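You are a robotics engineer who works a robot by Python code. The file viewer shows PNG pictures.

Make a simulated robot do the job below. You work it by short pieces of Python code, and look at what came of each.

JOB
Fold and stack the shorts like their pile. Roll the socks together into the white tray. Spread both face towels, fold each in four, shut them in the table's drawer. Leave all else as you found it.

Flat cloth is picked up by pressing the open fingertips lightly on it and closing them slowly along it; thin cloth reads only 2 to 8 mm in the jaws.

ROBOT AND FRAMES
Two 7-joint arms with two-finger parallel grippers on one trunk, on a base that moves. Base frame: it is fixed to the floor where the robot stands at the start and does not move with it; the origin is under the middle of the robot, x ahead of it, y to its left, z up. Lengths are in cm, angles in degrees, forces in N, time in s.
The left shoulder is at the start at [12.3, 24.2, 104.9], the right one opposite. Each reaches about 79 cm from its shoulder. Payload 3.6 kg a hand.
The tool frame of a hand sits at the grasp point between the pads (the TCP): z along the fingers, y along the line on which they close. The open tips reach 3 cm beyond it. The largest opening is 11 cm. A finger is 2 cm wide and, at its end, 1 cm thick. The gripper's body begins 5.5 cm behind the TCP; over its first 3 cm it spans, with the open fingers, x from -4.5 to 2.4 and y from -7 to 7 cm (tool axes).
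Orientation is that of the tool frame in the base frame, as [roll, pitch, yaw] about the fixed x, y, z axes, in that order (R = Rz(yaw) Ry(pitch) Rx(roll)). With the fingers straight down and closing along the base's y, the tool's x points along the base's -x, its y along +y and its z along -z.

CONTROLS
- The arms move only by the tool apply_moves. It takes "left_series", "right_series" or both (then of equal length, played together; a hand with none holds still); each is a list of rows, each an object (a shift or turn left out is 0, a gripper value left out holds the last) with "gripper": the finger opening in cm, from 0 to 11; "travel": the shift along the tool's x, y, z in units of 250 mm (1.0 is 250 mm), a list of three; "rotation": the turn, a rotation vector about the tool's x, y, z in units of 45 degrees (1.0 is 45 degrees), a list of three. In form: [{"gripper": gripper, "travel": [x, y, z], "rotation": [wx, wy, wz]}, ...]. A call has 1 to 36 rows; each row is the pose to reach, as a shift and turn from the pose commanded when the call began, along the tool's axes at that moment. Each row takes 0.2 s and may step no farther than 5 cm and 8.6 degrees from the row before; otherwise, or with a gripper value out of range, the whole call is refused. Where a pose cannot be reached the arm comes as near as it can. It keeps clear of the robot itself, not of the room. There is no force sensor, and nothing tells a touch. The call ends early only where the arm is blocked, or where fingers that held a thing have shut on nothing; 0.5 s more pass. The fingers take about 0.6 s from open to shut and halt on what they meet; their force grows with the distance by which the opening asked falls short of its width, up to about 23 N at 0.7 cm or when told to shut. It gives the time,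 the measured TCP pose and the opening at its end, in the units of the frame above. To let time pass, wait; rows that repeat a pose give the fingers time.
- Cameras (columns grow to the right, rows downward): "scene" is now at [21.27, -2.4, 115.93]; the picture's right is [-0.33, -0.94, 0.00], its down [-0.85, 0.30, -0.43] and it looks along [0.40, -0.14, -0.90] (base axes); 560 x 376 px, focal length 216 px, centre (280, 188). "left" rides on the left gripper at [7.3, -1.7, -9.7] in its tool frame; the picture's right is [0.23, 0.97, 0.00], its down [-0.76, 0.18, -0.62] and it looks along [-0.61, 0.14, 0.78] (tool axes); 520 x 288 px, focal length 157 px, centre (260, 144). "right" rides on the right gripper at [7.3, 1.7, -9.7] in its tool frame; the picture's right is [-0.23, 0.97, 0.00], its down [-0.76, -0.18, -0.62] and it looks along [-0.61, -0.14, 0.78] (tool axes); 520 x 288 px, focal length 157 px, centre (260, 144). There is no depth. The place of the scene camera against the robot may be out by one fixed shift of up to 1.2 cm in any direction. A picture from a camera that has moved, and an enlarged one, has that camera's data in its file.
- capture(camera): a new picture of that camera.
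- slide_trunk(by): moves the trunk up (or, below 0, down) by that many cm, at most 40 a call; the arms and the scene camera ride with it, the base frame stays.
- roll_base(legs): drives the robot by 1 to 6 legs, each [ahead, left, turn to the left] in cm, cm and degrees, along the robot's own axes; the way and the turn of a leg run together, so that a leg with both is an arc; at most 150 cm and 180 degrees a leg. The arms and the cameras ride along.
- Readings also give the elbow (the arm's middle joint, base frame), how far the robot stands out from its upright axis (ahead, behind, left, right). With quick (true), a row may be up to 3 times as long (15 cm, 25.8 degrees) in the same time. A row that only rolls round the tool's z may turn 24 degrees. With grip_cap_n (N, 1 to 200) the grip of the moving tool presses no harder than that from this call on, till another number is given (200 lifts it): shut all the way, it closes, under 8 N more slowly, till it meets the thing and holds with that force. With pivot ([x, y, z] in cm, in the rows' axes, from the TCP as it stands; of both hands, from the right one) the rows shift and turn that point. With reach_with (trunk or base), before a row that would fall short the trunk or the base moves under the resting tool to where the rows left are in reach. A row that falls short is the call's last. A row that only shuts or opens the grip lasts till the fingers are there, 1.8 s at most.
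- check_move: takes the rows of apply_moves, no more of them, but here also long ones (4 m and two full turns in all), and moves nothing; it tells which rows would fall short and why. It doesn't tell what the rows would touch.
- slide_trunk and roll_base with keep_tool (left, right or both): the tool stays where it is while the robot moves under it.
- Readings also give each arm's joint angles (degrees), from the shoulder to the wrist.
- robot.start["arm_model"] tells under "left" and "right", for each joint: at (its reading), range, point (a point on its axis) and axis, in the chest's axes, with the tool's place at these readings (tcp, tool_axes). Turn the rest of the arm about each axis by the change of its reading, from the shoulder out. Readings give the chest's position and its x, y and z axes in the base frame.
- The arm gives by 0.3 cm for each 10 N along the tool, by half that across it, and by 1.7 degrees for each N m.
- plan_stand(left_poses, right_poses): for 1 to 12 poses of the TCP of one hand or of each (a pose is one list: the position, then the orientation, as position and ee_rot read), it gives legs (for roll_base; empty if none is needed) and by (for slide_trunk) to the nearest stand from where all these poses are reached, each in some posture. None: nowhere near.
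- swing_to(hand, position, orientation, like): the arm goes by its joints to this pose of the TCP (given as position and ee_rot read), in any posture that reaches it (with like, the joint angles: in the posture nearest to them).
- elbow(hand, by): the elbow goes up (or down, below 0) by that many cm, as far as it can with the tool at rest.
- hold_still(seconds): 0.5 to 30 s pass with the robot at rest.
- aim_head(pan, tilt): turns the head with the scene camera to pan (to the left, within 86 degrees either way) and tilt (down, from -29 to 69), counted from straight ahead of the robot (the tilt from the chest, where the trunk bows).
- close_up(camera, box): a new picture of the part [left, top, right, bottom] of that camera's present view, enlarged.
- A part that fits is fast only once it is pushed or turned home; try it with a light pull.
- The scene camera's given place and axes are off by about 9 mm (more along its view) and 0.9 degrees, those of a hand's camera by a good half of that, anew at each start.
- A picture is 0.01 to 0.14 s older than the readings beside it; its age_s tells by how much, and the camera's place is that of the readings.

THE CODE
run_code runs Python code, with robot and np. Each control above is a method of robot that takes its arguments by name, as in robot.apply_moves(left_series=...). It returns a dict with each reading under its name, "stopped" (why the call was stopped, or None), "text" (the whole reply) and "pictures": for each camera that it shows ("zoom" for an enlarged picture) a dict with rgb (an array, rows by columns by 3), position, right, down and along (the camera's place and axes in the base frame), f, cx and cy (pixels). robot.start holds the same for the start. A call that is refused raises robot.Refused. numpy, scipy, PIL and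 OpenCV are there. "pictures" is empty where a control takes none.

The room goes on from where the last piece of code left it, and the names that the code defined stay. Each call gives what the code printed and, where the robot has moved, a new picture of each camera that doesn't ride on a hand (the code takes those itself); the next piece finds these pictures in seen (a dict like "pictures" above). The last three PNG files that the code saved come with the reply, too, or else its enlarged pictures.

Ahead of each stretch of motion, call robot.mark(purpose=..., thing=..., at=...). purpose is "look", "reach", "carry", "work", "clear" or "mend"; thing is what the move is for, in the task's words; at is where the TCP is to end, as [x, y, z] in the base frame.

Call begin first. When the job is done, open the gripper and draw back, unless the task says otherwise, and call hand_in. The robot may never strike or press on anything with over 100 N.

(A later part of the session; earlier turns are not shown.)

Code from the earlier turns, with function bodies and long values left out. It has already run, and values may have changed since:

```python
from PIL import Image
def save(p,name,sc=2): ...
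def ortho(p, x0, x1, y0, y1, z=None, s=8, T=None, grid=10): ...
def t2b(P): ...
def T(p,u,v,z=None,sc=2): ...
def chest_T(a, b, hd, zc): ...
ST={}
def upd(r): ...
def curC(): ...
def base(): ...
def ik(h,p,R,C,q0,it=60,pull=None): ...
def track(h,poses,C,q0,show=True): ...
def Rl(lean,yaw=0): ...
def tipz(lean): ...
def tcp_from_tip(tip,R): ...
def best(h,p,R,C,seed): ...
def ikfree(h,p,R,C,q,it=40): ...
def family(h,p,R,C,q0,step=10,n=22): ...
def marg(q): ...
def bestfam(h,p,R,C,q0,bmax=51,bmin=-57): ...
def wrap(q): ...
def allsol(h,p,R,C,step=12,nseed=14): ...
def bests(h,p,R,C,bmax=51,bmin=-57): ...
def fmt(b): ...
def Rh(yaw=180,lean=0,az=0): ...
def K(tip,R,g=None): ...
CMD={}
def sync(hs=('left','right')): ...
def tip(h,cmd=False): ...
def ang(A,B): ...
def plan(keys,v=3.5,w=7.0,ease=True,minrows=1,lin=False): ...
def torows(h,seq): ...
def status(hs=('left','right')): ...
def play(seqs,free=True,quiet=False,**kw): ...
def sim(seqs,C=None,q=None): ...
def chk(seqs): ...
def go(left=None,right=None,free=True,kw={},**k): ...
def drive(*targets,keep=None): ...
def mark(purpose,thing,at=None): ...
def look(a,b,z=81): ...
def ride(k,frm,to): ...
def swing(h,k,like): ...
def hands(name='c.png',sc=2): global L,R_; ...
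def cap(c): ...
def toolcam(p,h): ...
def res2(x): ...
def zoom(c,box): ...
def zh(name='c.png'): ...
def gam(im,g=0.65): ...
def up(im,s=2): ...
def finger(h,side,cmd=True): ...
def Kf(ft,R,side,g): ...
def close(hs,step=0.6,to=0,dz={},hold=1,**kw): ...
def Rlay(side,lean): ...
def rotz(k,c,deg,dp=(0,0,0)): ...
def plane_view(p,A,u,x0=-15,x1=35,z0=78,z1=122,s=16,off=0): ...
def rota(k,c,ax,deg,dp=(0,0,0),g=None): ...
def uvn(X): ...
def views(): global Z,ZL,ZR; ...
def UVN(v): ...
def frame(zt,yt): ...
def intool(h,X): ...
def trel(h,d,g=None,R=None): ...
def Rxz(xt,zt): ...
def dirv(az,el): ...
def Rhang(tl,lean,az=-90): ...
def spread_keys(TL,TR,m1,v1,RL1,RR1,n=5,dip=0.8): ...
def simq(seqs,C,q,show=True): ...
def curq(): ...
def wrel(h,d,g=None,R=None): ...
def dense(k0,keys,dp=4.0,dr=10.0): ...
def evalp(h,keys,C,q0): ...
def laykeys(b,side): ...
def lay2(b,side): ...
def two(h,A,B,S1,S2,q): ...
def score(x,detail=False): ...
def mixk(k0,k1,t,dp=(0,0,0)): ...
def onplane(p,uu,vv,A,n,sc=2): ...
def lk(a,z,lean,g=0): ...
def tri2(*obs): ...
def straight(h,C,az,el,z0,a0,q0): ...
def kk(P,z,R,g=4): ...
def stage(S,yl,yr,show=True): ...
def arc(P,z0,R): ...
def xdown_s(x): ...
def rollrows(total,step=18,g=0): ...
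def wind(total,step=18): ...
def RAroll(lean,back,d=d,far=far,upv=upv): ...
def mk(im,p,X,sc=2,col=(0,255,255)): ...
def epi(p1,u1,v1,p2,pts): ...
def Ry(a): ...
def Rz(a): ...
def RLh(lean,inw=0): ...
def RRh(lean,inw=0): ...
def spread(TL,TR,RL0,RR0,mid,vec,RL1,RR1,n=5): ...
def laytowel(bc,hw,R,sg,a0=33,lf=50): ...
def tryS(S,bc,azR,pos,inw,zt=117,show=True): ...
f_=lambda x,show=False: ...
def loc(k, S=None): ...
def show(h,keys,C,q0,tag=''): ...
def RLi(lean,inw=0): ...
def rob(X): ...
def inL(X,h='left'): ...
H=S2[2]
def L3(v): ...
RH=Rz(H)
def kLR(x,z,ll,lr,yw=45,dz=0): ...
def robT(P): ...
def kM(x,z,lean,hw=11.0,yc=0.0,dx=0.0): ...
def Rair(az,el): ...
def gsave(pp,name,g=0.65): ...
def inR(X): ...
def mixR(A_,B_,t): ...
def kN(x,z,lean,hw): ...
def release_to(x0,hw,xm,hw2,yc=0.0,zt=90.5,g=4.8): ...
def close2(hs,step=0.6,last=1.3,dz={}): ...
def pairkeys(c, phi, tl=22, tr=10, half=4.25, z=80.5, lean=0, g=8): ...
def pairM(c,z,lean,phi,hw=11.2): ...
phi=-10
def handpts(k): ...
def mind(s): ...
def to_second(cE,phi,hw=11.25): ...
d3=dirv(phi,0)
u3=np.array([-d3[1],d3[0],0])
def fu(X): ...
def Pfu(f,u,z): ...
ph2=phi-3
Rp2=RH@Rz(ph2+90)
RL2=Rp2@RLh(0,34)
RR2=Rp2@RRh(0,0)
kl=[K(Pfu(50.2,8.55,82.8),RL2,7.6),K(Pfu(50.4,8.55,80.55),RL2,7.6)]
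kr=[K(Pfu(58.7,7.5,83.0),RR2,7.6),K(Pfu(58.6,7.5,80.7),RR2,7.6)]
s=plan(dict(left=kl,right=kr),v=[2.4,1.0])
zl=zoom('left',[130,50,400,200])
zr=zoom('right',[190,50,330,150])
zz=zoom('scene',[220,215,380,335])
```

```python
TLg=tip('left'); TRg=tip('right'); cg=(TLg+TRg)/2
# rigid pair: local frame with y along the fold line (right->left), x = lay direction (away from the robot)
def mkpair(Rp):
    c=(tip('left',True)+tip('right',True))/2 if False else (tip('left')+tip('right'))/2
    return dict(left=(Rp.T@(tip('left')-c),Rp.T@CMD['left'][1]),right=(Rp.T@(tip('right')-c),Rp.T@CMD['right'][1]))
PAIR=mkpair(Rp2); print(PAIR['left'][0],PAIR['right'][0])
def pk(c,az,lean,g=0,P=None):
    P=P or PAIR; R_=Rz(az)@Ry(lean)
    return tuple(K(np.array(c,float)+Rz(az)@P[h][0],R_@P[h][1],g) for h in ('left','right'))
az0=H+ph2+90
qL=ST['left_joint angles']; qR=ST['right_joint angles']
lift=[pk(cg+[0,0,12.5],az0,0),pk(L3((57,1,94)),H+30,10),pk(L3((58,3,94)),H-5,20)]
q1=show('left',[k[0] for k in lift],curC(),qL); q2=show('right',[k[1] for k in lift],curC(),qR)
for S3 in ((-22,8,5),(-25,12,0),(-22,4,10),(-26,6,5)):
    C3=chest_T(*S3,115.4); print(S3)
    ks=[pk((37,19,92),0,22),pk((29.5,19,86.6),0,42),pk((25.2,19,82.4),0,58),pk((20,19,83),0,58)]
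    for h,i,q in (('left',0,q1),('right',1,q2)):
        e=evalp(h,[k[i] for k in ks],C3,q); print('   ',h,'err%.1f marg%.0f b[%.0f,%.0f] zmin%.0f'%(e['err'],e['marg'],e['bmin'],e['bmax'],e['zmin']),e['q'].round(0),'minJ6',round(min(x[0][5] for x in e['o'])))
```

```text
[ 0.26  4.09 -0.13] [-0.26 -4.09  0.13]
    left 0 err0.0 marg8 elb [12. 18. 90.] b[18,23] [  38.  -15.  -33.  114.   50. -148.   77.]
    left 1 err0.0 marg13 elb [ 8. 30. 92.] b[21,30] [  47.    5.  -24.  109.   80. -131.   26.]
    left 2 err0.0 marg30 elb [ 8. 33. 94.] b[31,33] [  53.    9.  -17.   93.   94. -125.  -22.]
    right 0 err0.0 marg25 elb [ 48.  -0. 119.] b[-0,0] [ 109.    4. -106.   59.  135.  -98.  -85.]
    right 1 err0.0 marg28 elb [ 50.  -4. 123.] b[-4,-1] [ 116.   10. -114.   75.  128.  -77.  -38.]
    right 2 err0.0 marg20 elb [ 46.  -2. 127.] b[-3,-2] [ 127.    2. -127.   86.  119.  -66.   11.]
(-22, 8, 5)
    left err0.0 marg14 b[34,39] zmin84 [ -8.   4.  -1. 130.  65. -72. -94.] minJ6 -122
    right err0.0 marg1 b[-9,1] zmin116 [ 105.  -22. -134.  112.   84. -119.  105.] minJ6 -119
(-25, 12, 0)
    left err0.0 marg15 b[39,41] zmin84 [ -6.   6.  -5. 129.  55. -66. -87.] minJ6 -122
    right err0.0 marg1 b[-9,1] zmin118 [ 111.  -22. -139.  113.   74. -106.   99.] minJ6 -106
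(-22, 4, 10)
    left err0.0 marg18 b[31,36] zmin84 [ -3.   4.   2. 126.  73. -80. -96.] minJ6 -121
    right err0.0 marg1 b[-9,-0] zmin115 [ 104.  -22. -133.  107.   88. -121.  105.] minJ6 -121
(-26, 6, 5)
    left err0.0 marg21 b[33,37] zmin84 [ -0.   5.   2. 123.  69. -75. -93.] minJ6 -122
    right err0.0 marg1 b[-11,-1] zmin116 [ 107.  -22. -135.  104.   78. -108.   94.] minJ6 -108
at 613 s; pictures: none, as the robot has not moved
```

```python
C2=curC()
k0=(CMD['left'][0],CMD['left'][1])
qUp,e,pts=ik('left',k0[0],k0[1],C2,qL,it=120,pull=[75,12,-85,100,70,-100,80]); print(qUp.round(0),e,pts[3].round(0))
q1=show('left',[k[0] for k in lift],C2,qUp)
bP=16.5
for S3 in ((-26,10,10),(-26,12,5),(-26,8,15),(-28,14,5),(-26,14,10),(-24,6,20)):
    C3=chest_T(*S3,115.4); print(S3)
    ks=[pk((37,bP,92),0,22),pk((29.5,bP,86.6),0,42),pk((25.2,bP,82.4),0,58),pk((20,bP,83),0,58)]
    for h,i,q in (('left',0,q1),('right',1,q2)):
        e=evalp(h,[k[i] for k in ks],C3,q); print('   ',h,'err%.1f marg%.0f b[%.0f,%.0f] zmin%.0f'%(e['err'],e['marg'],e['bmin'],e['bmax'],e['zmin']),e['q'].round(0),'minJ6',round(min(x[0][5] for x in e['o'])))
```

```text
[  66.   18.  -83.  105.   56. -100.  103.] 3.176625059587371e-10 [ 8. 37. 98.]
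    left 0 err0.0 marg30 elb [ 11.  39. 104.] b[37,39] [  78.   17.  -74.  114.   81. -120.  113.]
    left 1 err0.0 marg29 elb [  3.  43. 104.] b[40,43] [ 74.  33. -63. 109.  85. -90.  32.]
    left 2 err0.0 marg37 elb [  2.  43. 104.] b[43,43] [ 72.  34. -56.  93. 103. -83. -28.]
(-26, 10, 10)
    left err0.0 marg24 b[46,53] zmin90 [ 28.  37. -52. 120.  32. -42. -42.] minJ6 -83
    right err0.0 marg1 b[-10,3] zmin119 [ 113.  -16. -144.  120.   78. -109.  109.] minJ6 -109
(-26, 12, 5)
    left err0.0 marg20 b[49,55] zmin91 [ 24.  39. -51. 124.  23. -44. -33.] minJ6 -82
    right err0.0 marg2 b[-10,1] zmin119 [ 112.  -16. -144.  119.   73. -108.  106.] minJ6 -108
(-26, 8, 15)
    left err0.0 marg28 b[43,52] zmin90 [ 31.  34. -53. 116.  40. -41. -51.] minJ6 -83
    right err0.0 marg1 b[-10,3] zmin119 [ 112.  -14. -144.  120.   82. -112.  113.] minJ6 -112
(-28, 14, 5)
    left err0.0 marg25 b[48,56] zmin90 [ 29.  35. -54. 119.  24. -46. -32.] minJ6 -82
    right err0.0 marg1 b[-9,0] zmin119 [ 111.   -9. -144.  120.   68. -107.  102.] minJ6 -107
(-26, 14, 10)
    left err0.0 marg25 b[48,56] zmin89 [ 31.  32. -58. 119.  25. -46. -34.] minJ6 -83
    right err0.0 marg1 b[-10,2] zmin117 [ 109.   -6. -144.  126.   74. -119.  112.] minJ6 -119
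(-24, 6, 20)
    left err0.0 marg28 b[42,52] zmin90 [ 32.  33. -54. 116.  46. -41. -59.] minJ6 -83
    right err0.0 marg1 b[-11,6] zmin119 [ 112.  -16. -144.  122.   89. -115.  120.] minJ6 -115
at 613 s; pictures: none, as the robot has not moved
```

```python
mark('work','green face towel',cg+[0,0,15])
keep=dict(CMD)
r=upd(robot.elbow(hand='left',by=8)); print(r['stopped']); status()
lift=[pk(cg+[0,0,6],az0,0),pk(cg+[0.3,0.3,11.5],az0-4,1),pk(L3((57,1,93.5)),H+30,10),pk(L3((59,2,93.5)),H-8,20)]
sync()
s=plan(dict(left=[k[0] for k in lift],right=[k[1] for k in lift]),v=2.2,w=6.5); sim(s); chk(s); print(len(s['left']),mind(s))
```

```text
None
  left tip [41.54 24.86 80.74] d [-0.02  0.03  0.18] dR0.4 w 1.09 elb [ 7. 35. 95.] q [59, 17, -75, 106, 53, -105, 98]
  right tip [48.99 28.25 81.08] d [-0.11  0.04  0.38] dR0.6 w 1.05 elb [ 47.   1. 112.] q [96, 1, -109, 53, 122, -85, -92]
   left 0 [40. 24. 84.] [  59.   16.  -74.  107.   55. -107.   99.] err0.0 elb [ 7. 35. 96.]
   left 3 [40. 24. 90.] [  64.   15.  -69.  111.   67. -118.  103.] err0.0 elb [ 9. 36. 98.]
   left 6 [40. 25. 95.] [  69.   17.  -65.  114.   76. -120.   94.] err0.0 elb [  9.  38. 100.]
   left 9 [40. 28. 96.] [  68.   24.  -60.  114.   77. -106.   63.] err0.0 elb [  6.  40. 100.]
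   left 12 [40. 31. 96.] [ 67.  30. -56. 110.  83. -96.  32.] err0.0 elb [  3.  41. 101.]
   left 15 [40. 34. 96.] [ 66.  31. -51. 102.  91. -90.  -0.] err0.0 elb [  2.  41. 101.]
   left 19 [42. 36. 96.] [ 68.  27. -48.  87. 103. -91. -32.] err0.0 elb [  4.  41. 102.]
   left max elbow b 41 min 35, minz 96 maxerr 0.0 minmarg 30
   right 0 [49. 28. 85.] [  97.    2. -109.   54.  123.  -86.  -91.] err0.0 elb [ 47.   0. 112.]
   right 3 [49. 28. 91.] [ 103.    3. -108.   58.  129.  -92.  -87.] err0.0 elb [ 48.  -0. 116.]
   right 6 [49. 28. 96.] [ 109.    5. -107.   61.  134.  -93.  -78.] err0.0 elb [ 49.  -1. 119.]
   right 9 [49. 28. 96.] [ 112.    8. -110.   68.  131.  -85.  -59.] err0.0 elb [ 49.  -3. 121.]
   right 12 [49. 28. 97.] [ 116.   10. -115.   75.  128.  -77.  -39.] err0.0 elb [ 50.  -3. 122.]
   right 15 [48. 28. 97.] [ 121.    8. -121.   81.  122.  -70.  -15.] err0.0 elb [ 49.  -3. 125.]
   right 19 [47. 28. 96.] [ 126.    2. -127.   84.  119.  -66.   12.] err0.0 elb [ 46.  -2. 127.]
   right max elbow b 0 min -3, minz 112 maxerr 0.0 minmarg 20
every row is in reach
20 4.274769405845358
at 614 s; pictures: scene
```

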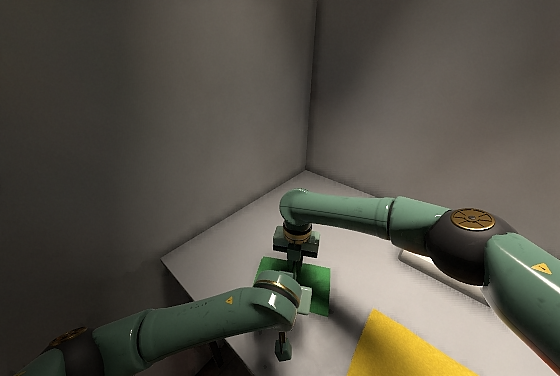

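```python
k=pk(cg+[0,0,5.5],az0,0)
go(left=[k[0]],right=[k[1]],v=1.8)
zr=zoom('right',[170,30,350,160]); gsave(zr,'zr.png',0.7)
zl=zoom('left',[130,20,400,180]); gsave(zl,'zl.png',0.6)
```

```text
rows 5 t 615.3
  left tip [41.6  24.8  86.14] d [ 0.07 -0.   -0.16] dR0.3 w 1.02 elb [ 8. 36. 97.] q [62, 15, -70, 110, 64, -116, 102]
  right tip [48.97 28.28 86.25] d [ 0.01  0.04 -0.32] dR0.5 w 0.99 elb [ 48.   0. 115.] q [102, 2, -109, 56, 129, -90, -88]
at 615 s; pictures: scene, zr.png, zl.png
```

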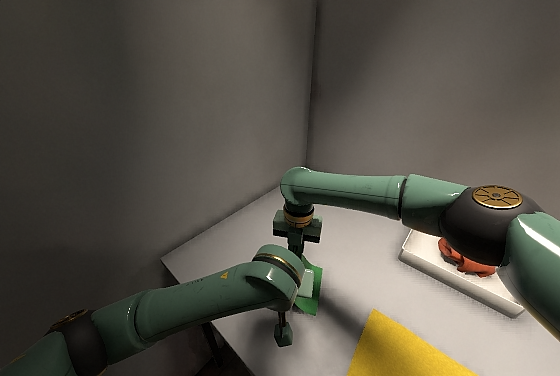

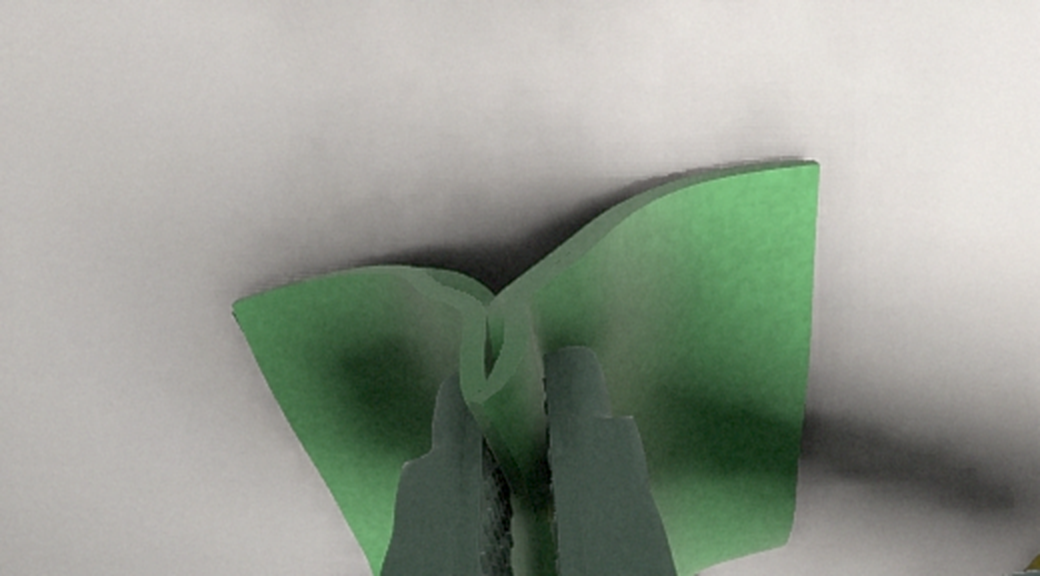

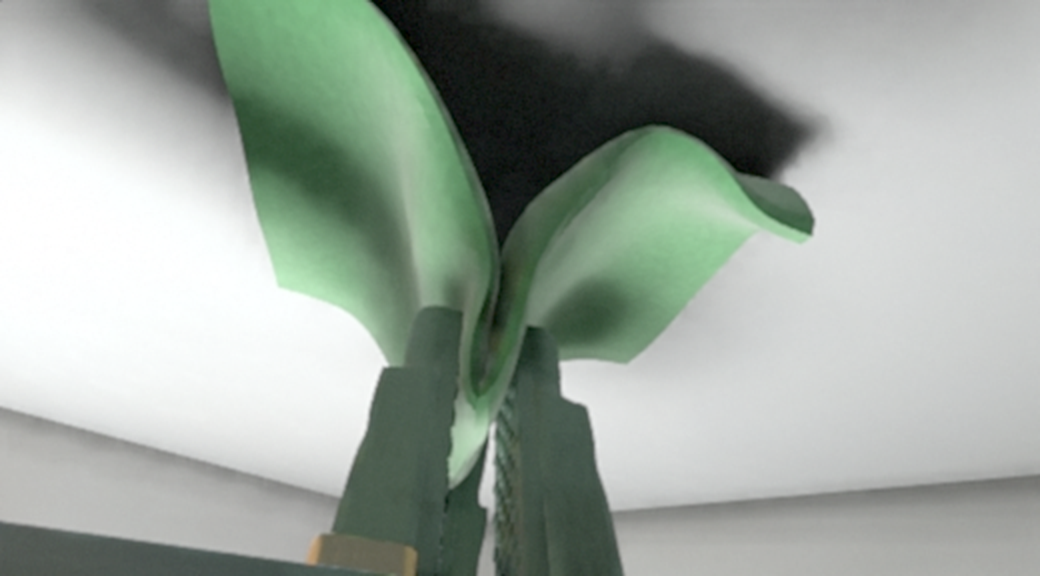

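```python
lift=[pk(cg+[0.3,0.3,11.5],az0-4,1),pk(L3((57,1,93.5)),H+30,10),pk(L3((59,2,93.5)),H-8,20)]
s=plan(dict(left=[k[0] for k in lift],right=[k[1] for k in lift]),v=2.2,w=6.5)
mark('carry','green face towel',L3((58,2,96)))
play(s)
hands('h.png')
zz=zoom('scene',[200,190,360,310]); save(zz,'z.png',2)
```

```text
rows 18 t 619.3
  left tip [43.96 35.04 93.27] d [ 0.08 -0.25 -0.12] dR1.0 w 0.99 elb [  4.  41. 101.] q [68, 27, -48, 87, 103, -91, -33]
  right tip [48.   28.38 93.74] d [0.04 0.14 0.1 ] dR0.7 w 0.99 elb [ 46.  -2. 127.] q [125, 3, -126, 85, 117, -67, 13]
at 620 s; pictures: scene, h.png, z.png
```

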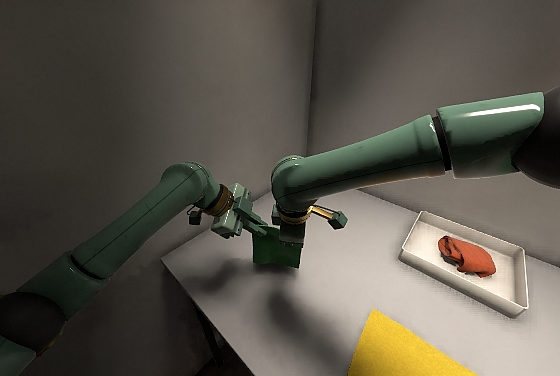

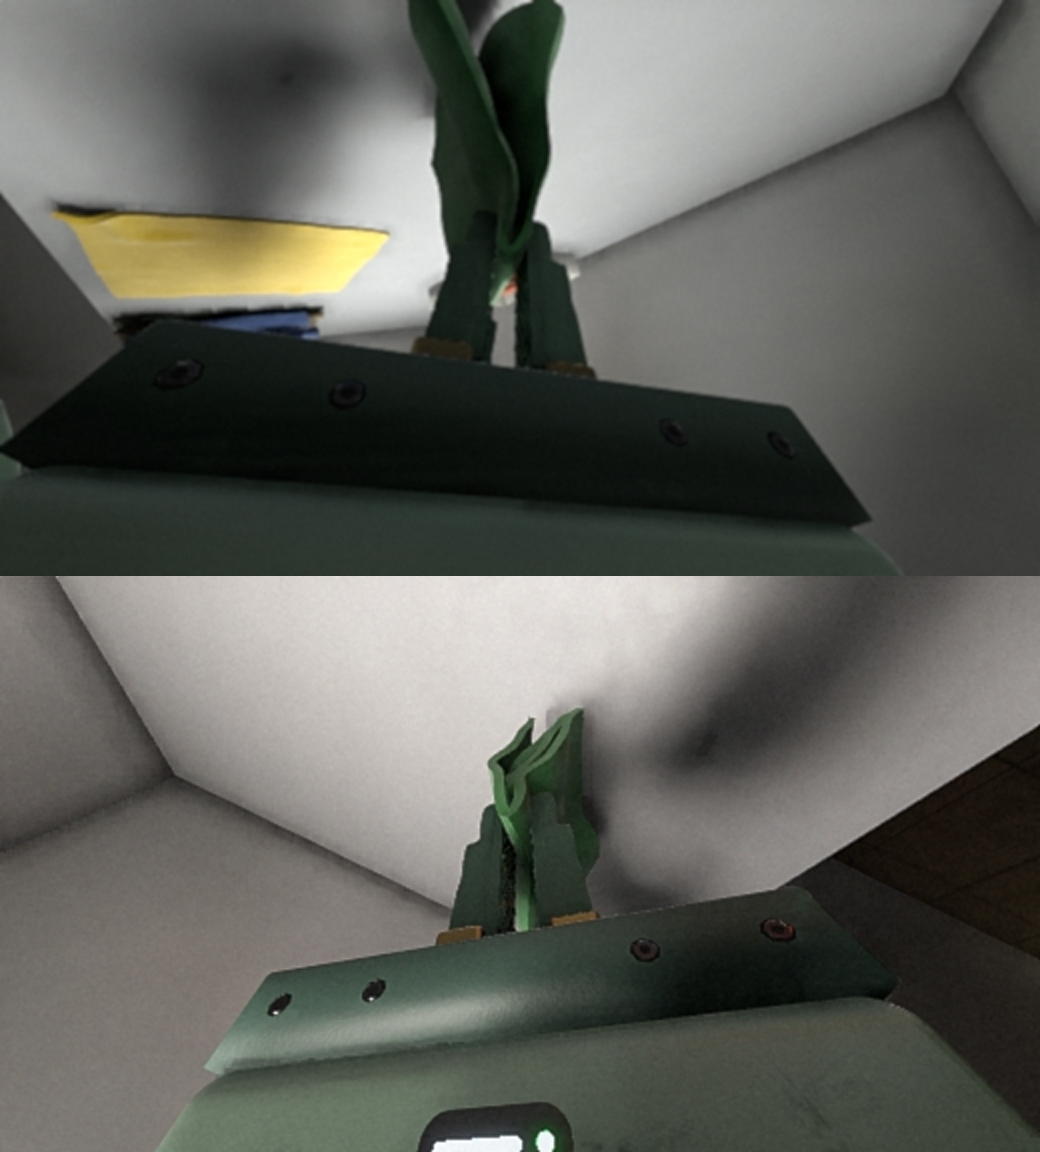

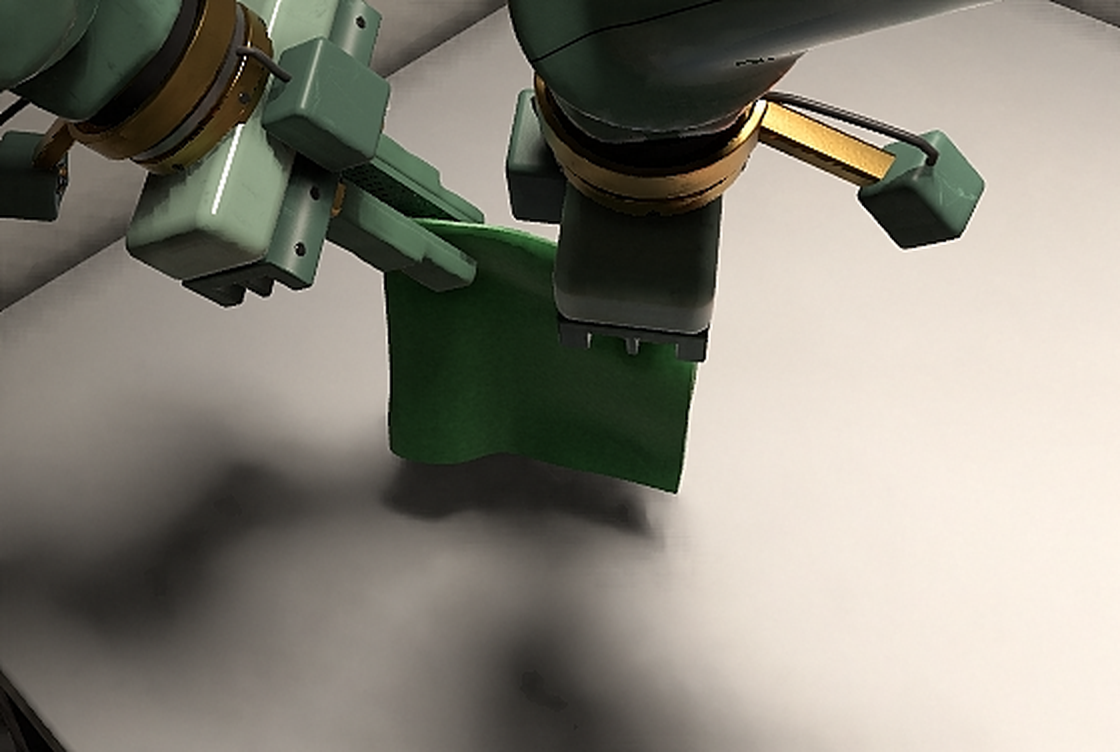

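```python
mark('look','floor behind the robot')
upd(robot.aim_head(pan=85,tilt=40)); sync()
p=cap('scene'); gsave(p,'s.png',0.7)
im=ortho(p,-120,40,-70,70,z=0,s=5,T=t2b,grid=20); Image.fromarray((255*(im/255.)**0.6).astype(np.uint8)).save('o.png')
```

```text
at 622 s; pictures: scene, s.png, o.png
```

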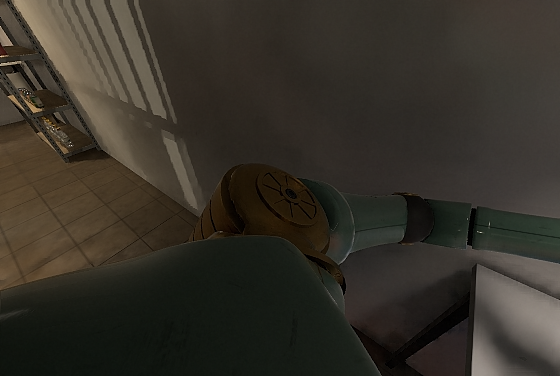

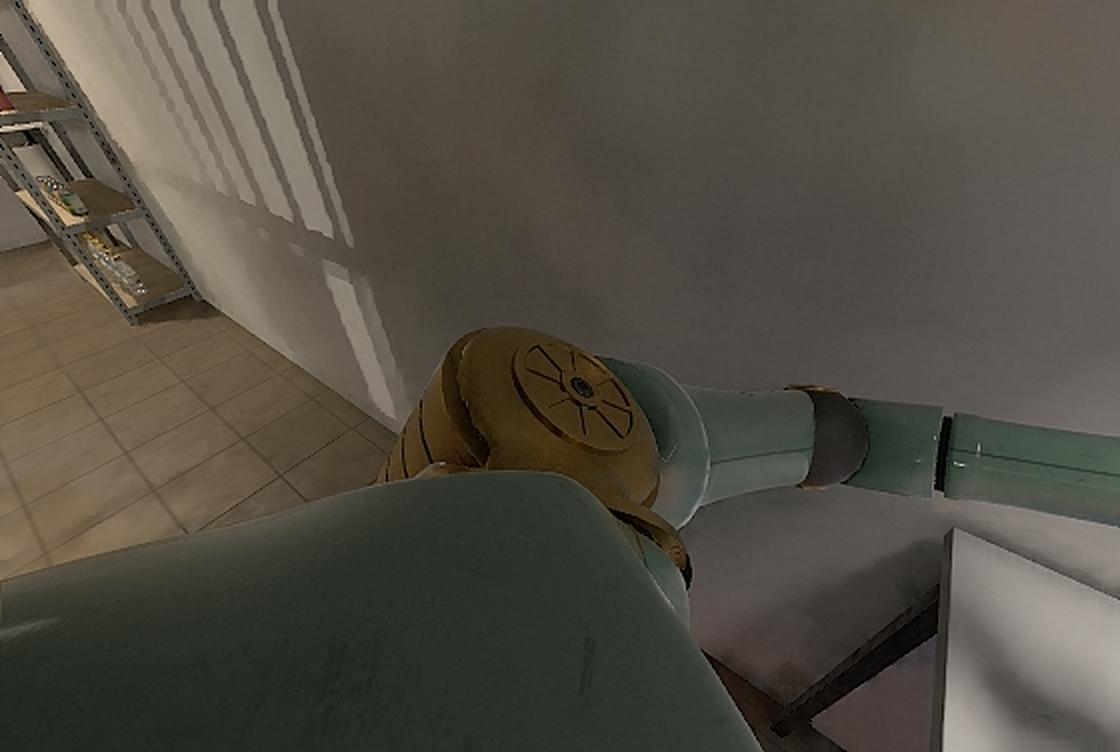

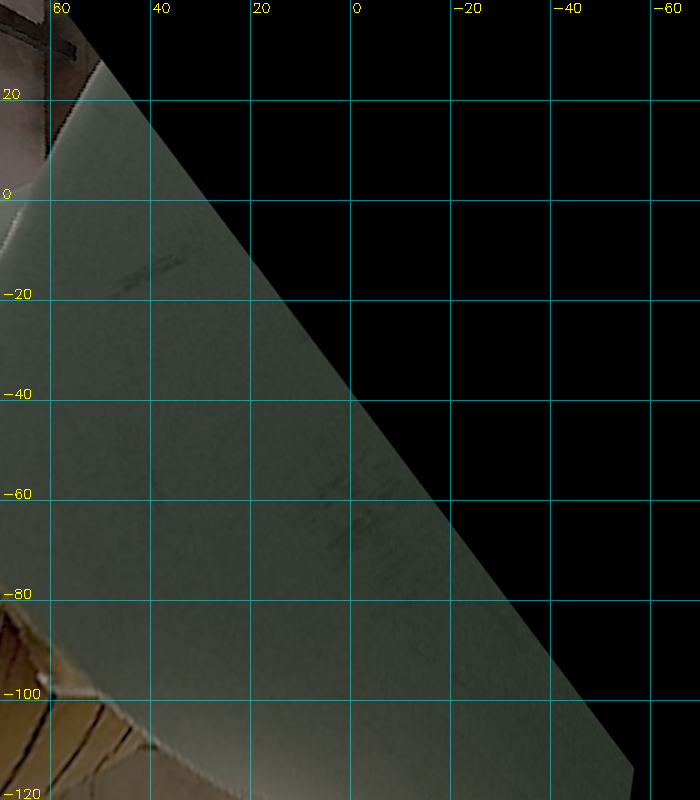

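```python
qL=ST['left_joint angles']; qR=ST['right_joint angles']; Sn=tuple(base())
for S3 in ((-24,6,15),(-25,6,12),(-22,6,12),(-22,7,8),(-26,7,10)):
    C3=chest_T(*S3,curC()[0][2]); print(S3, ride(K((tip('left')+tip('right'))/2,np.eye(3)),Sn,S3)[0].round(0))
    ks=[pk((37,bP,92),0,22),pk((29.5,bP,86.6),0,40),pk((25.2,bP,82.4),0,55),pk((20,bP,83),0,55)]
    for h,i,q in (('left',0,qL),('right',1,qR)):
        e=evalp(h,[k[i] for k in ks],C3,q); print('   ',h,'err%.1f marg%.0f b[%.0f,%.0f] zmin%.0f'%(e['err'],e['marg'],e['bmin'],e['bmax'],e['zmin']),e['q'].round(0),'minJ6',round(min(x[0][5] for x in e['o'])))
```

```text
(-24, 6, 15) [32. 23. 90.]
    left err0.0 marg24 b[43,49] zmin89 [ 23.  34. -43. 120.  50. -48. -59.] minJ6 -90
    right err0.0 marg1 b[-11,5] zmin120 [ 116.  -21. -143.  119.   85. -102.  111.] minJ6 -102
(-25, 6, 12) [32. 20. 90.]
    left err0.0 marg23 b[43,49] zmin90 [ 22.  36. -41. 121.  49. -47. -58.] minJ6 -90
    right err0.0 marg1 b[-11,2] zmin120 [ 115.  -20. -142.  116.   82. -102.  105.] minJ6 -102
(-22, 6, 12) [35. 20. 90.]
    left err0.0 marg18 b[45,50] zmin90 [ 17.  39. -40. 126.  45. -46. -56.] minJ6 -90
    right err0.0 marg2 b[-11,3] zmin119 [ 112.  -21. -139.  118.   87. -110.  111.] minJ6 -110
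(-22, 7, 8) [36. 17. 90.]
    left err0.0 marg15 b[47,52] zmin90 [ 12.  41. -38. 129.  39. -45. -50.] minJ6 -88
    right err0.0 marg3 b[-11,1] zmin118 [ 110.  -20. -137.  117.   84. -112.  107.] minJ6 -112
(-26, 7, 10) [32. 19. 90.]
    left err0.0 marg24 b[43,50] zmin90 [ 22.  36. -41. 120.  47. -47. -55.] minJ6 -90
    right err0.0 marg1 b[-11,2] zmin120 [ 117.  -21. -143.  115.   79.  -97.  103.] minJ6 -97
at 622 s; pictures: none, as the robot has not moved
```

```python
mark('carry','green face towel',(33,16.5,95))
upd(robot.aim_head(pan=-8,tilt=36))
drive((-22,5.5,10)); status()
p=cap('scene'); save(p,'s.png',2)
hands('h.png')
```

```text
base [-22.11   5.59   9.2 ] None [64.0, 31.0, 44.0, 31.0]
  left tip [35.78 21.15 93.28] d [0. 0. 0.] dR0.0 w 0.99 elb [  5.  47. 101.] q [68, 27, -48, 87, 103, -91, -33]
  right tip [35.68 13.3  93.69] d [0. 0. 0.] dR0.0 w 0.99 elb [ 19. -12. 127.] q [125, 3, -126, 85, 117, -67, 14]
at 627 s; pictures: scene, s.png, h.png
```

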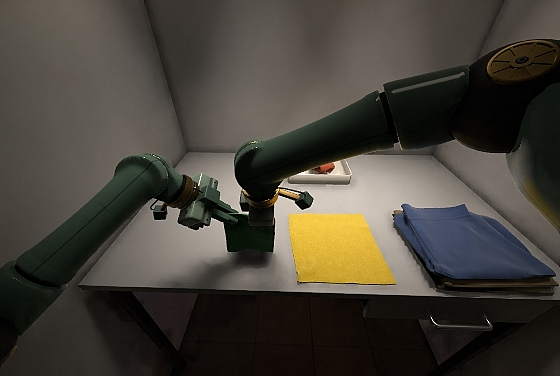

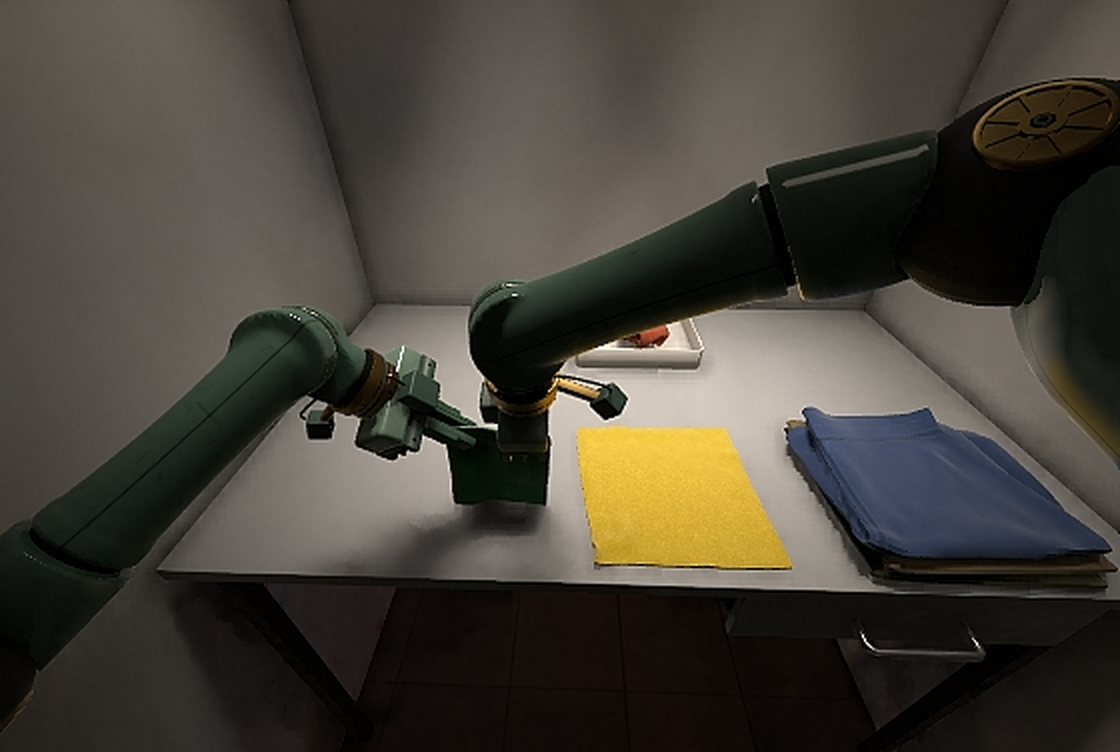

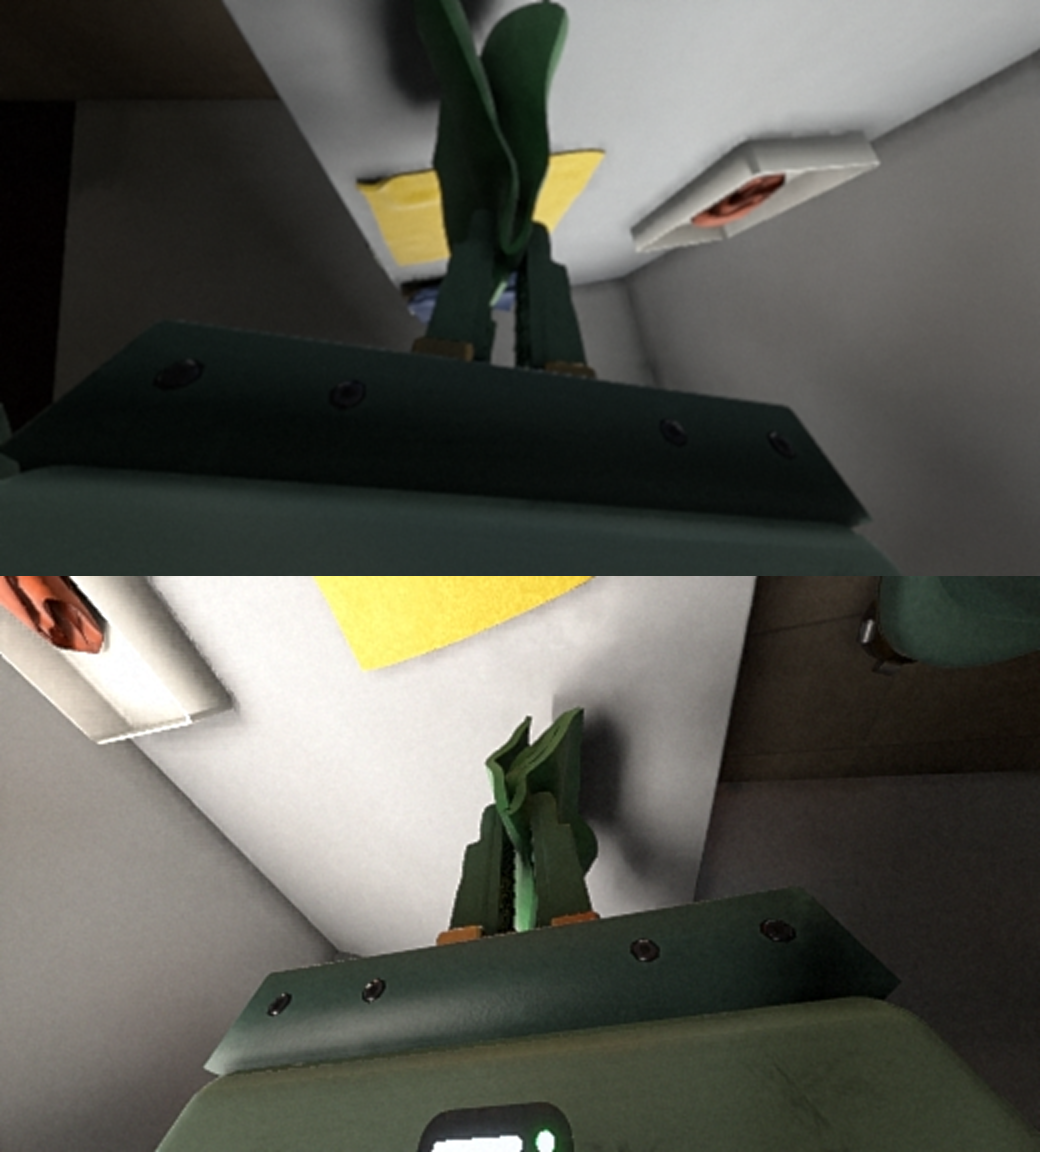

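```python
pl=cap('left'); pr=cap('right')
print([T(pr,*uv,z=80.3).round(1) for uv in ((755,2),(720,204),(697,324))])
print([T(pl,*uv,z=79.8).round(1) for uv in ((224,0),(277,98),(340,195))])
print([T(p,*uv,z=80.2).round(1) for uv in ((400,579),(600,586))])
print(tri2((p,546,504),(pr,583,708-576)))
Sn=tuple(base()); azn=Sn[2]-8
c0=(tip('left')+tip('right'))/2; print(c0,azn)
path=[(36.6,92.6,27),(37.4,91.5,34),(37.8,90.6,41),(37.6,90.0,46),(35.0,89.0,49),(32.2,87.8,52),(29.8,86.0,54),(27.9,84.2,55),(26.4,82.9,56),(25.5,82.4,56)]
s=dict(left=[],right=[])
for i,(a_,z_,l_) in enumerate(path):
    k=pk((a_,c0[1]+(16.8-c0[1])*min(1,(i+1)/3),z_),azn*(1-min(1,(i+1)/3)),l_); s['left'].append(k[0]); s['right'].append(k[1])
sim(s); chk(s)
print('lowest hand point over the table',min(min([q[2] for q in handpts(k) if q[0]>25.2 and abs((k[1].T@(q-k[0]))[2]+8)<14 and (k[1].T@(q-k[0]))[2]<-4] or [999]) for h in s for k in s[h]))
```

```text
[array([26.1,  7.6, 80.3]), array([25.8, 18.9, 80.3]), array([25.6, 31.9, 80.3])]
[array([25.4, 20.4, 79.8]), array([25.1, 15.1, 79.8]), array([25.4,  4.2, 79.8])]
[array([25.2, 28.7, 80.2]), array([25.3,  4.2, 80.2])]
(array([34.48, 11.5 , 83.77]), array([0.29, 0.29]))
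[35.73 17.22 93.48] 1.1999999999999993
   left 0 [36. 23. 95.] [ 64.  27. -46.  90.  95. -85. -39.] err0.0 elb [  4.  47. 100.]
   left 1 [36. 23. 93.] [ 60.  27. -44.  91.  87. -78. -45.] err0.0 elb [ 3. 46. 98.]
   left 3 [36. 23. 92.] [ 51.  27. -41.  96.  75. -65. -56.] err0.0 elb [ 0. 46. 95.]
   left 4 [33. 23. 91.] [ 45.  30. -40. 103.  70. -61. -56.] err0.0 elb [-3. 47. 93.]
   left 6 [28. 23. 87.] [ 32.  34. -38. 113.  60. -52. -59.] err0.0 elb [-9. 48. 91.]
   left 7 [26. 23. 85.] [ 27.  35. -38. 115.  56. -48. -61.] err0.0 elb [-11.  49.  90.]
   left 9 [24. 23. 84.] [ 21.  37. -37. 117.  52. -44. -63.] err0.0 elb [-14.  49.  90.]
   left max elbow b 49 min 46, minz 90 maxerr 0.0 minmarg 27
   right 0 [35. 13. 95.] [ 126.    1. -130.   88.  107.  -63.   22.] err0.0 elb [ 18. -11. 127.]
   right 1 [35. 13. 94.] [ 127.   -2. -135.   91.   96.  -60.   33.] err0.0 elb [ 18.  -9. 127.]
   right 3 [35. 13. 92.] [ 127.   -9. -141.   96.   80.  -63.   57.] err0.0 elb [ 17.  -6. 127.]
   right 4 [32. 13. 91.] [ 127.  -12. -142.  101.   77.  -68.   68.] err0.0 elb [ 16.  -4. 127.]
   right 6 [27. 13. 88.] [ 125.  -21. -145.  108.   76.  -79.   88.] err0.0 elb [ 15.  -0. 125.]
   right 7 [25. 13. 86.] [ 119.  -21. -144.  108.   76.  -88.   92.] err0.0 elb [ 15.  -0. 122.]
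   right 9 [23. 13. 84.] [ 114.  -22. -143.  108.   78.  -96.   98.] err0.0 elb [ 15.   1. 120.]
   right max elbow b 1 min -11, minz 120 maxerr 0.0 minmarg 1
every row is in reach
lowest hand point over the table 87.32901190531292
at 628 s; pictures: scene
```

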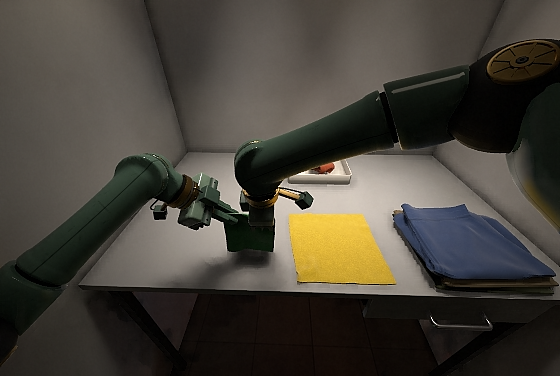

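```python
mark('work','green face towel',(23,16.8,84))
play(s)
p=cap('scene'); zz=zoom('scene',[190,220,320,320]); save(zz,'z.png',2)
hands('h.png')
```

```text
rows 10 t 630.5
  left tip [25.58 20.51 82.28] d [-0.14 -0.34  0.01] dR1.1 w 0.95 elb [-14.  49.  90.] q [21, 37, -38, 117, 53, -44, -64]
  right tip [25.36 12.96 82.67] d [0.11 0.23 0.14] dR0.6 w 0.99 elb [ 20.  -7. 112.] q [97, -5, -128, 109, 72, -119, 90]
at 630 s; pictures: scene, z.png, h.png
```

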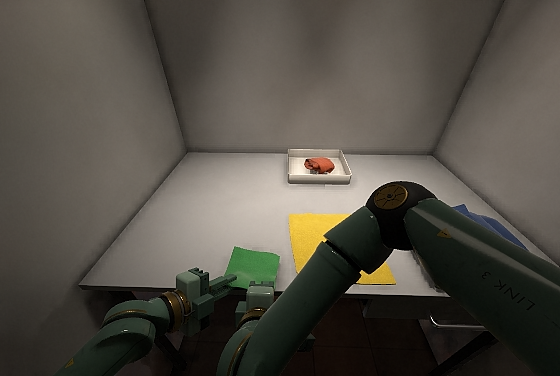

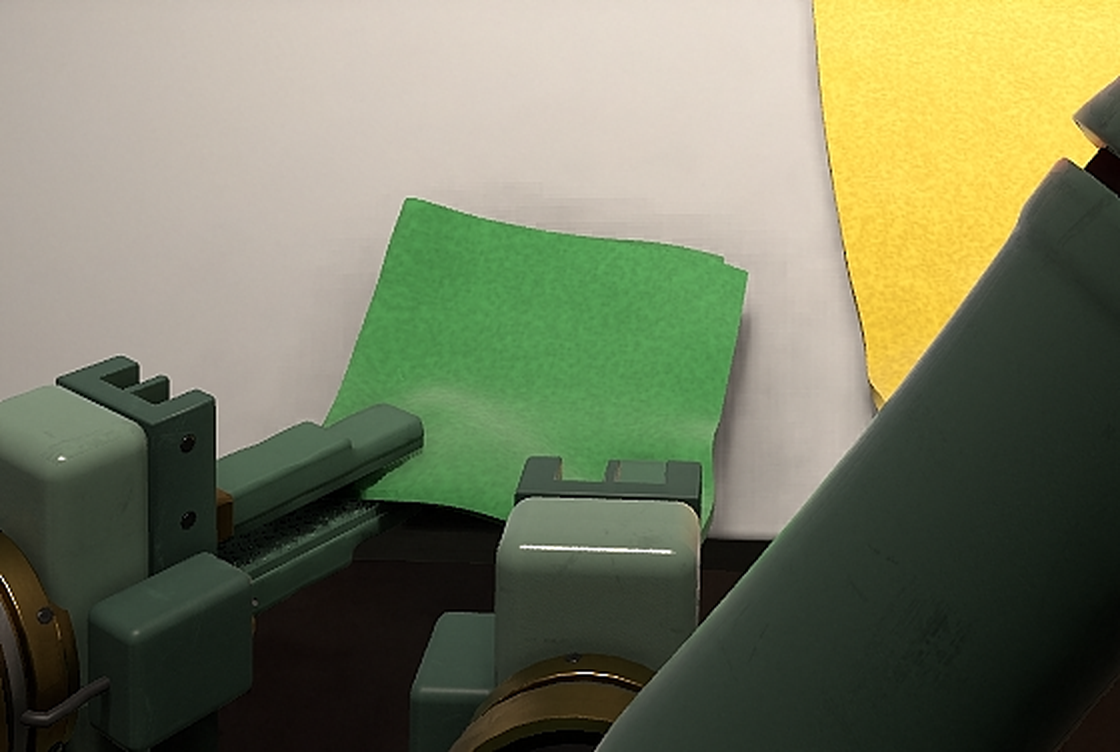

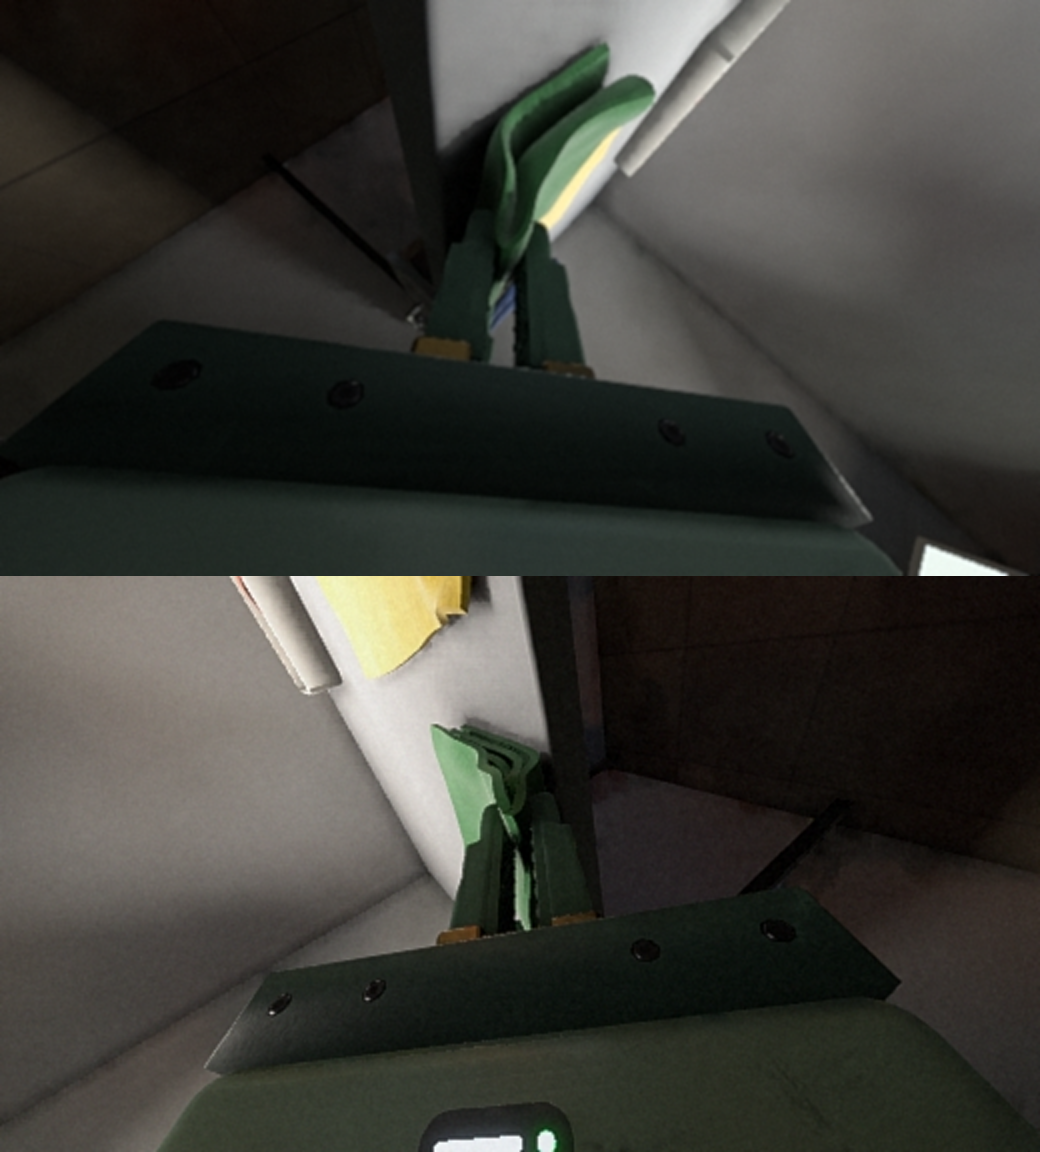

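```python
S2=tuple(base()); H=S2[2]; RH=Rz(H)
def L3(v): return RH@np.array(v,float)+np.array([S2[0],S2[1],0])
def rel_edge(kLend,kRend):
    s={h:[(CMD[h][0],CMD[h][1],gg) for gg in (2.5,4.5)] for h in ('left','right')}
    kl=[wrel('left',(-2,0.3,-1.2),6),wrel('left',(-5.8,1.5,-0.8),6),wrel('left',(-5.5,4,6),5.5,mixR(CMD['left'][1],kLend[1],0.4)),kLend]
    kr=[wrel('right',(-2,0,-1.2),6),wrel('right',(-5.8,-0.8,-0.8),6),wrel('right',(-5,-5,6),5.5,mixR(CMD['right'][1],kRend[1],0.4)),kRend]
    s2=plan(dict(left=kl,right=kr),v=[1.3,2,3,3.5],w=8)
    for h in s: s[h]+=[(x[0],x[1],max(x[2],4.8)) for x in s2[h]]
    return s
s=rel_edge(K(L3((54,11,91)),RH@RLh(8),5),K(L3((54,-11,91.4)),RH@RRh(8),5)); sim(s); chk(s); print(len(s['left']),mind(s))
```

```text
left 0 [24. 22. 84.] [ 21.  37. -38. 117.  53. -43. -64.] err0.0 elb [-13.  49.  90.]
   left 2 [23. 22. 83.] [ 21.  37. -38. 116.  53. -43. -64.] err0.0 elb [-14.  49.  90.]
   left 5 [19. 23. 83.] [ 13.  41. -36. 122.  49. -40. -64.] err0.0 elb [-18.  50.  91.]
   left 7 [18. 25. 84.] [ 12.  42. -32. 129.  50. -54. -52.] err0.0 elb [-18.  51.  91.]
   left 10 [18. 26. 91.] [  35.   39.  -36.  135.   74. -105.  -11.] err0.0 elb [-9. 51. 93.]
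   left 12 [22. 26. 93.] [  55.   33.  -46.  123.   95. -128.   12.] err0.0 elb [-0. 49. 97.]
   left 15 [29. 25. 94.] [  73.   22.  -57.   95.  111. -139.   22.] err0.0 elb [  8.  44. 103.]
   left max elbow b 51 min 44, minz 90 maxerr 0.0 minmarg 8
   right 0 [23. 13. 84.] [  97.   -5. -128.  108.   72. -119.   90.] err0.0 elb [ 20.  -7. 112.]
   right 2 [23. 13. 84.] [  97.   -5. -128.  108.   72. -119.   90.] err0.0 elb [ 20.  -7. 111.]
   right 5 [19. 13. 83.] [  95.   -9. -129.  112.   79. -128.  101.] err0.0 elb [ 19.  -5. 110.]
   right 7 [17. 11. 85.] [  97.   -4. -126.  119.   81. -126.   98.] err0.0 elb [ 20.  -7. 112.]
   right 10 [19.  7. 91.] [ 105.   15. -111.  130.   88. -110.   70.] err0.0 elb [ 21. -18. 117.]
   right 12 [23.  5. 93.] [ 105.   27. -103.  121.   97.  -99.   41.] err0.0 elb [ 21. -24. 117.]
   right 15 [33.  3. 94.] [102.  28. -96.  96. 114. -98.   8.] err0.0 elb [ 20. -24. 116.]
   right max elbow b -5 min -25, minz 110 maxerr 0.0 minmarg 13
right hand would fall short: row 11, 12, 13, 14, 15, 16, 17 (row 11: the arm would meet the robot's body; short by 1.7 cm and 6.0 degrees; another posture of the arm reaches the last pose; with reach_with the robot looks for a place from which the rows are in reach)
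16 4.355761837124679
at 630 s; pictures: scene
```

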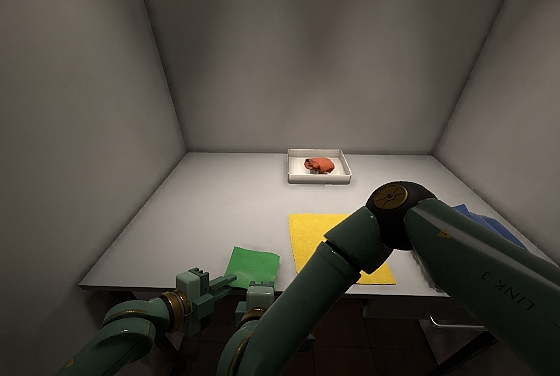

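```python
def rel_edge(kLend,kRend,back=5.2):
    s={h:[(CMD[h][0],CMD[h][1],gg) for gg in (2.5,4.5)] for h in ('left','right')}
    def tk(h,d,g,f,kE): return K(tip(h,True)+np.array(d,float),mixR(CMD[h][1],kE[1],f),g)
    kl=[tk('left',(-2,0.3,-1.2),6,0,kLend),tk('left',(-back-0.6,1.5,-0.5),6,0.08,kLend),tk('left',(-back+0.5,3.5,6),5.5,0.5,kLend),kLend]
    kr=[tk('right',(-2,0,-1.2),6,0,kRend),tk('right',(-back,-1.5,-0.5),6,0.15,kRend),tk('right',(-back+1.5,-7,6),5.5,0.62,kRend),kRend]
    s2=plan(dict(left=kl,right=kr),v=[1.3,2,3,3.5],w=8)
    for h in s: s[h]+=[(x[0],x[1],max(x[2],4.8)) for x in s2[h]]
    return s
print(tip('left',True),tip('left'))
s=rel_edge(K(L3((55,11,91)),RH@RLh(12),5),K(L3((55,-11,91.4)),RH@RRh(8),5)); sim(s); chk(s); print(len(s['left']),mind(s))
for h in s: print(h,[ (x[0]+3*x[1][:,2]).round(1).tolist() for x in s[h][2:12]])
```

```text
[25.58 20.51 82.28] [25.58 20.51 82.28]
   left 0 [24. 22. 84.] [ 21.  37. -38. 117.  53. -43. -64.] err0.0 elb [-13.  49.  90.]
   left 2 [23. 22. 83.] [ 21.  37. -38. 116.  53. -43. -64.] err0.0 elb [-14.  49.  90.]
   left 4 [21. 23. 82.] [ 17.  38. -37. 119.  51. -41. -64.] err0.0 elb [-16.  49.  90.]
   left 7 [18. 24. 85.] [ 15.  39. -32. 132.  50. -68. -42.] err0.0 elb [-17.  50.  90.]
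   left 9 [19. 25. 90.] [  33.   34.  -35.  135.   70. -107.  -12.] err0.0 elb [-8. 49. 91.]
   left 11 [23. 25. 93.] [  51.   29.  -43.  124.   91. -131.   11.] err0.0 elb [-0. 47. 95.]
   left 14 [30. 25. 94.] [  69.   20.  -52.   97.  105. -142.   21.] err0.0 elb [  7.  43. 101.]
   left max elbow b 50 min 43, minz 90 maxerr 0.0 minmarg 9
   right 0 [23. 13. 84.] [  97.   -5. -128.  108.   72. -119.   90.] err0.0 elb [ 20.  -7. 112.]
   right 2 [23. 13. 84.] [  97.   -5. -128.  108.   72. -119.   90.] err0.0 elb [ 19.  -7. 111.]
   right 4 [21. 13. 83.] [  95.   -7. -129.  109.   74. -122.   94.] err0.0 elb [ 19.  -6. 111.]
   right 7 [18. 10. 86.] [ 101.    4. -121.  123.   79. -114.   83.] err0.0 elb [ 21. -12. 114.]
   right 9 [20.  6. 91.] [ 107.   20. -112.  128.   89. -100.   58.] err0.0 elb [ 21. -20. 118.]
   right 11 [25.  4. 93.] [ 108.   28. -106.  119.  100.  -93.   34.] err0.0 elb [ 20. -24. 118.]
   right 14 [34.  3. 94.] [ 106.   27. -101.   93.  115.  -93.    5.] err0.0 elb [ 21. -24. 117.]
   right max elbow b -6 min -25, minz 111 maxerr 0.0 minmarg 16
every row is in reach
15 4.355761837124679
left [[25.3, 20.5, 81.9], [24.6, 20.6, 81.3], [23.4, 20.9, 81.1], [21.1, 21.4, 81.3], [19.8, 22.1, 81.8], [19.9, 22.8, 83.4], [20.3, 23.4, 86.0], [20.8, 23.9, 88.1], [21.8, 24.3, 89.1], [23.7, 24.7, 90.0]]
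right [[25.0, 13.0, 82.3], [24.3, 13.0, 81.7], [23.2, 13.0, 81.5], [21.3, 12.4, 81.7], [20.1, 11.4, 82.2], [20.2, 9.8, 83.8], [20.7, 7.7, 86.4], [21.5, 6.1, 88.5], [22.9, 5.2, 89.5], [25.5, 4.4, 90.4]]
at 630 s; pictures: scene
```

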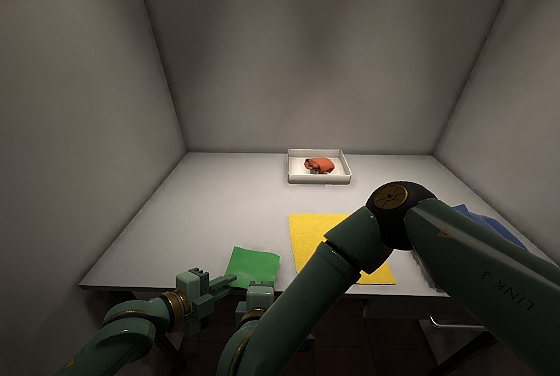

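```python
mark('clear','green face towel',L3((54,0,94)))
play(s)
zz=zoom('scene',[190,220,320,320]); save(zz,'z.png',2)
hands('h.png')
```

```text
rows 15 t 634.2
  left tip [30.42 25.63 91.13] d [-0.    0.34  0.13] dR1.2 w 5.07 elb [  7.  43. 101.] q [70, 20, -52, 97, 105, -142, 22]
  right tip [33.74  3.31 91.37] d [-0.19 -0.2  -0.03] dR0.4 w 5.07 elb [ 21. -24. 115.] q [102, 28, -95, 94, 114, -99, 7]
at 634 s; pictures: scene, z.png, h.png
```

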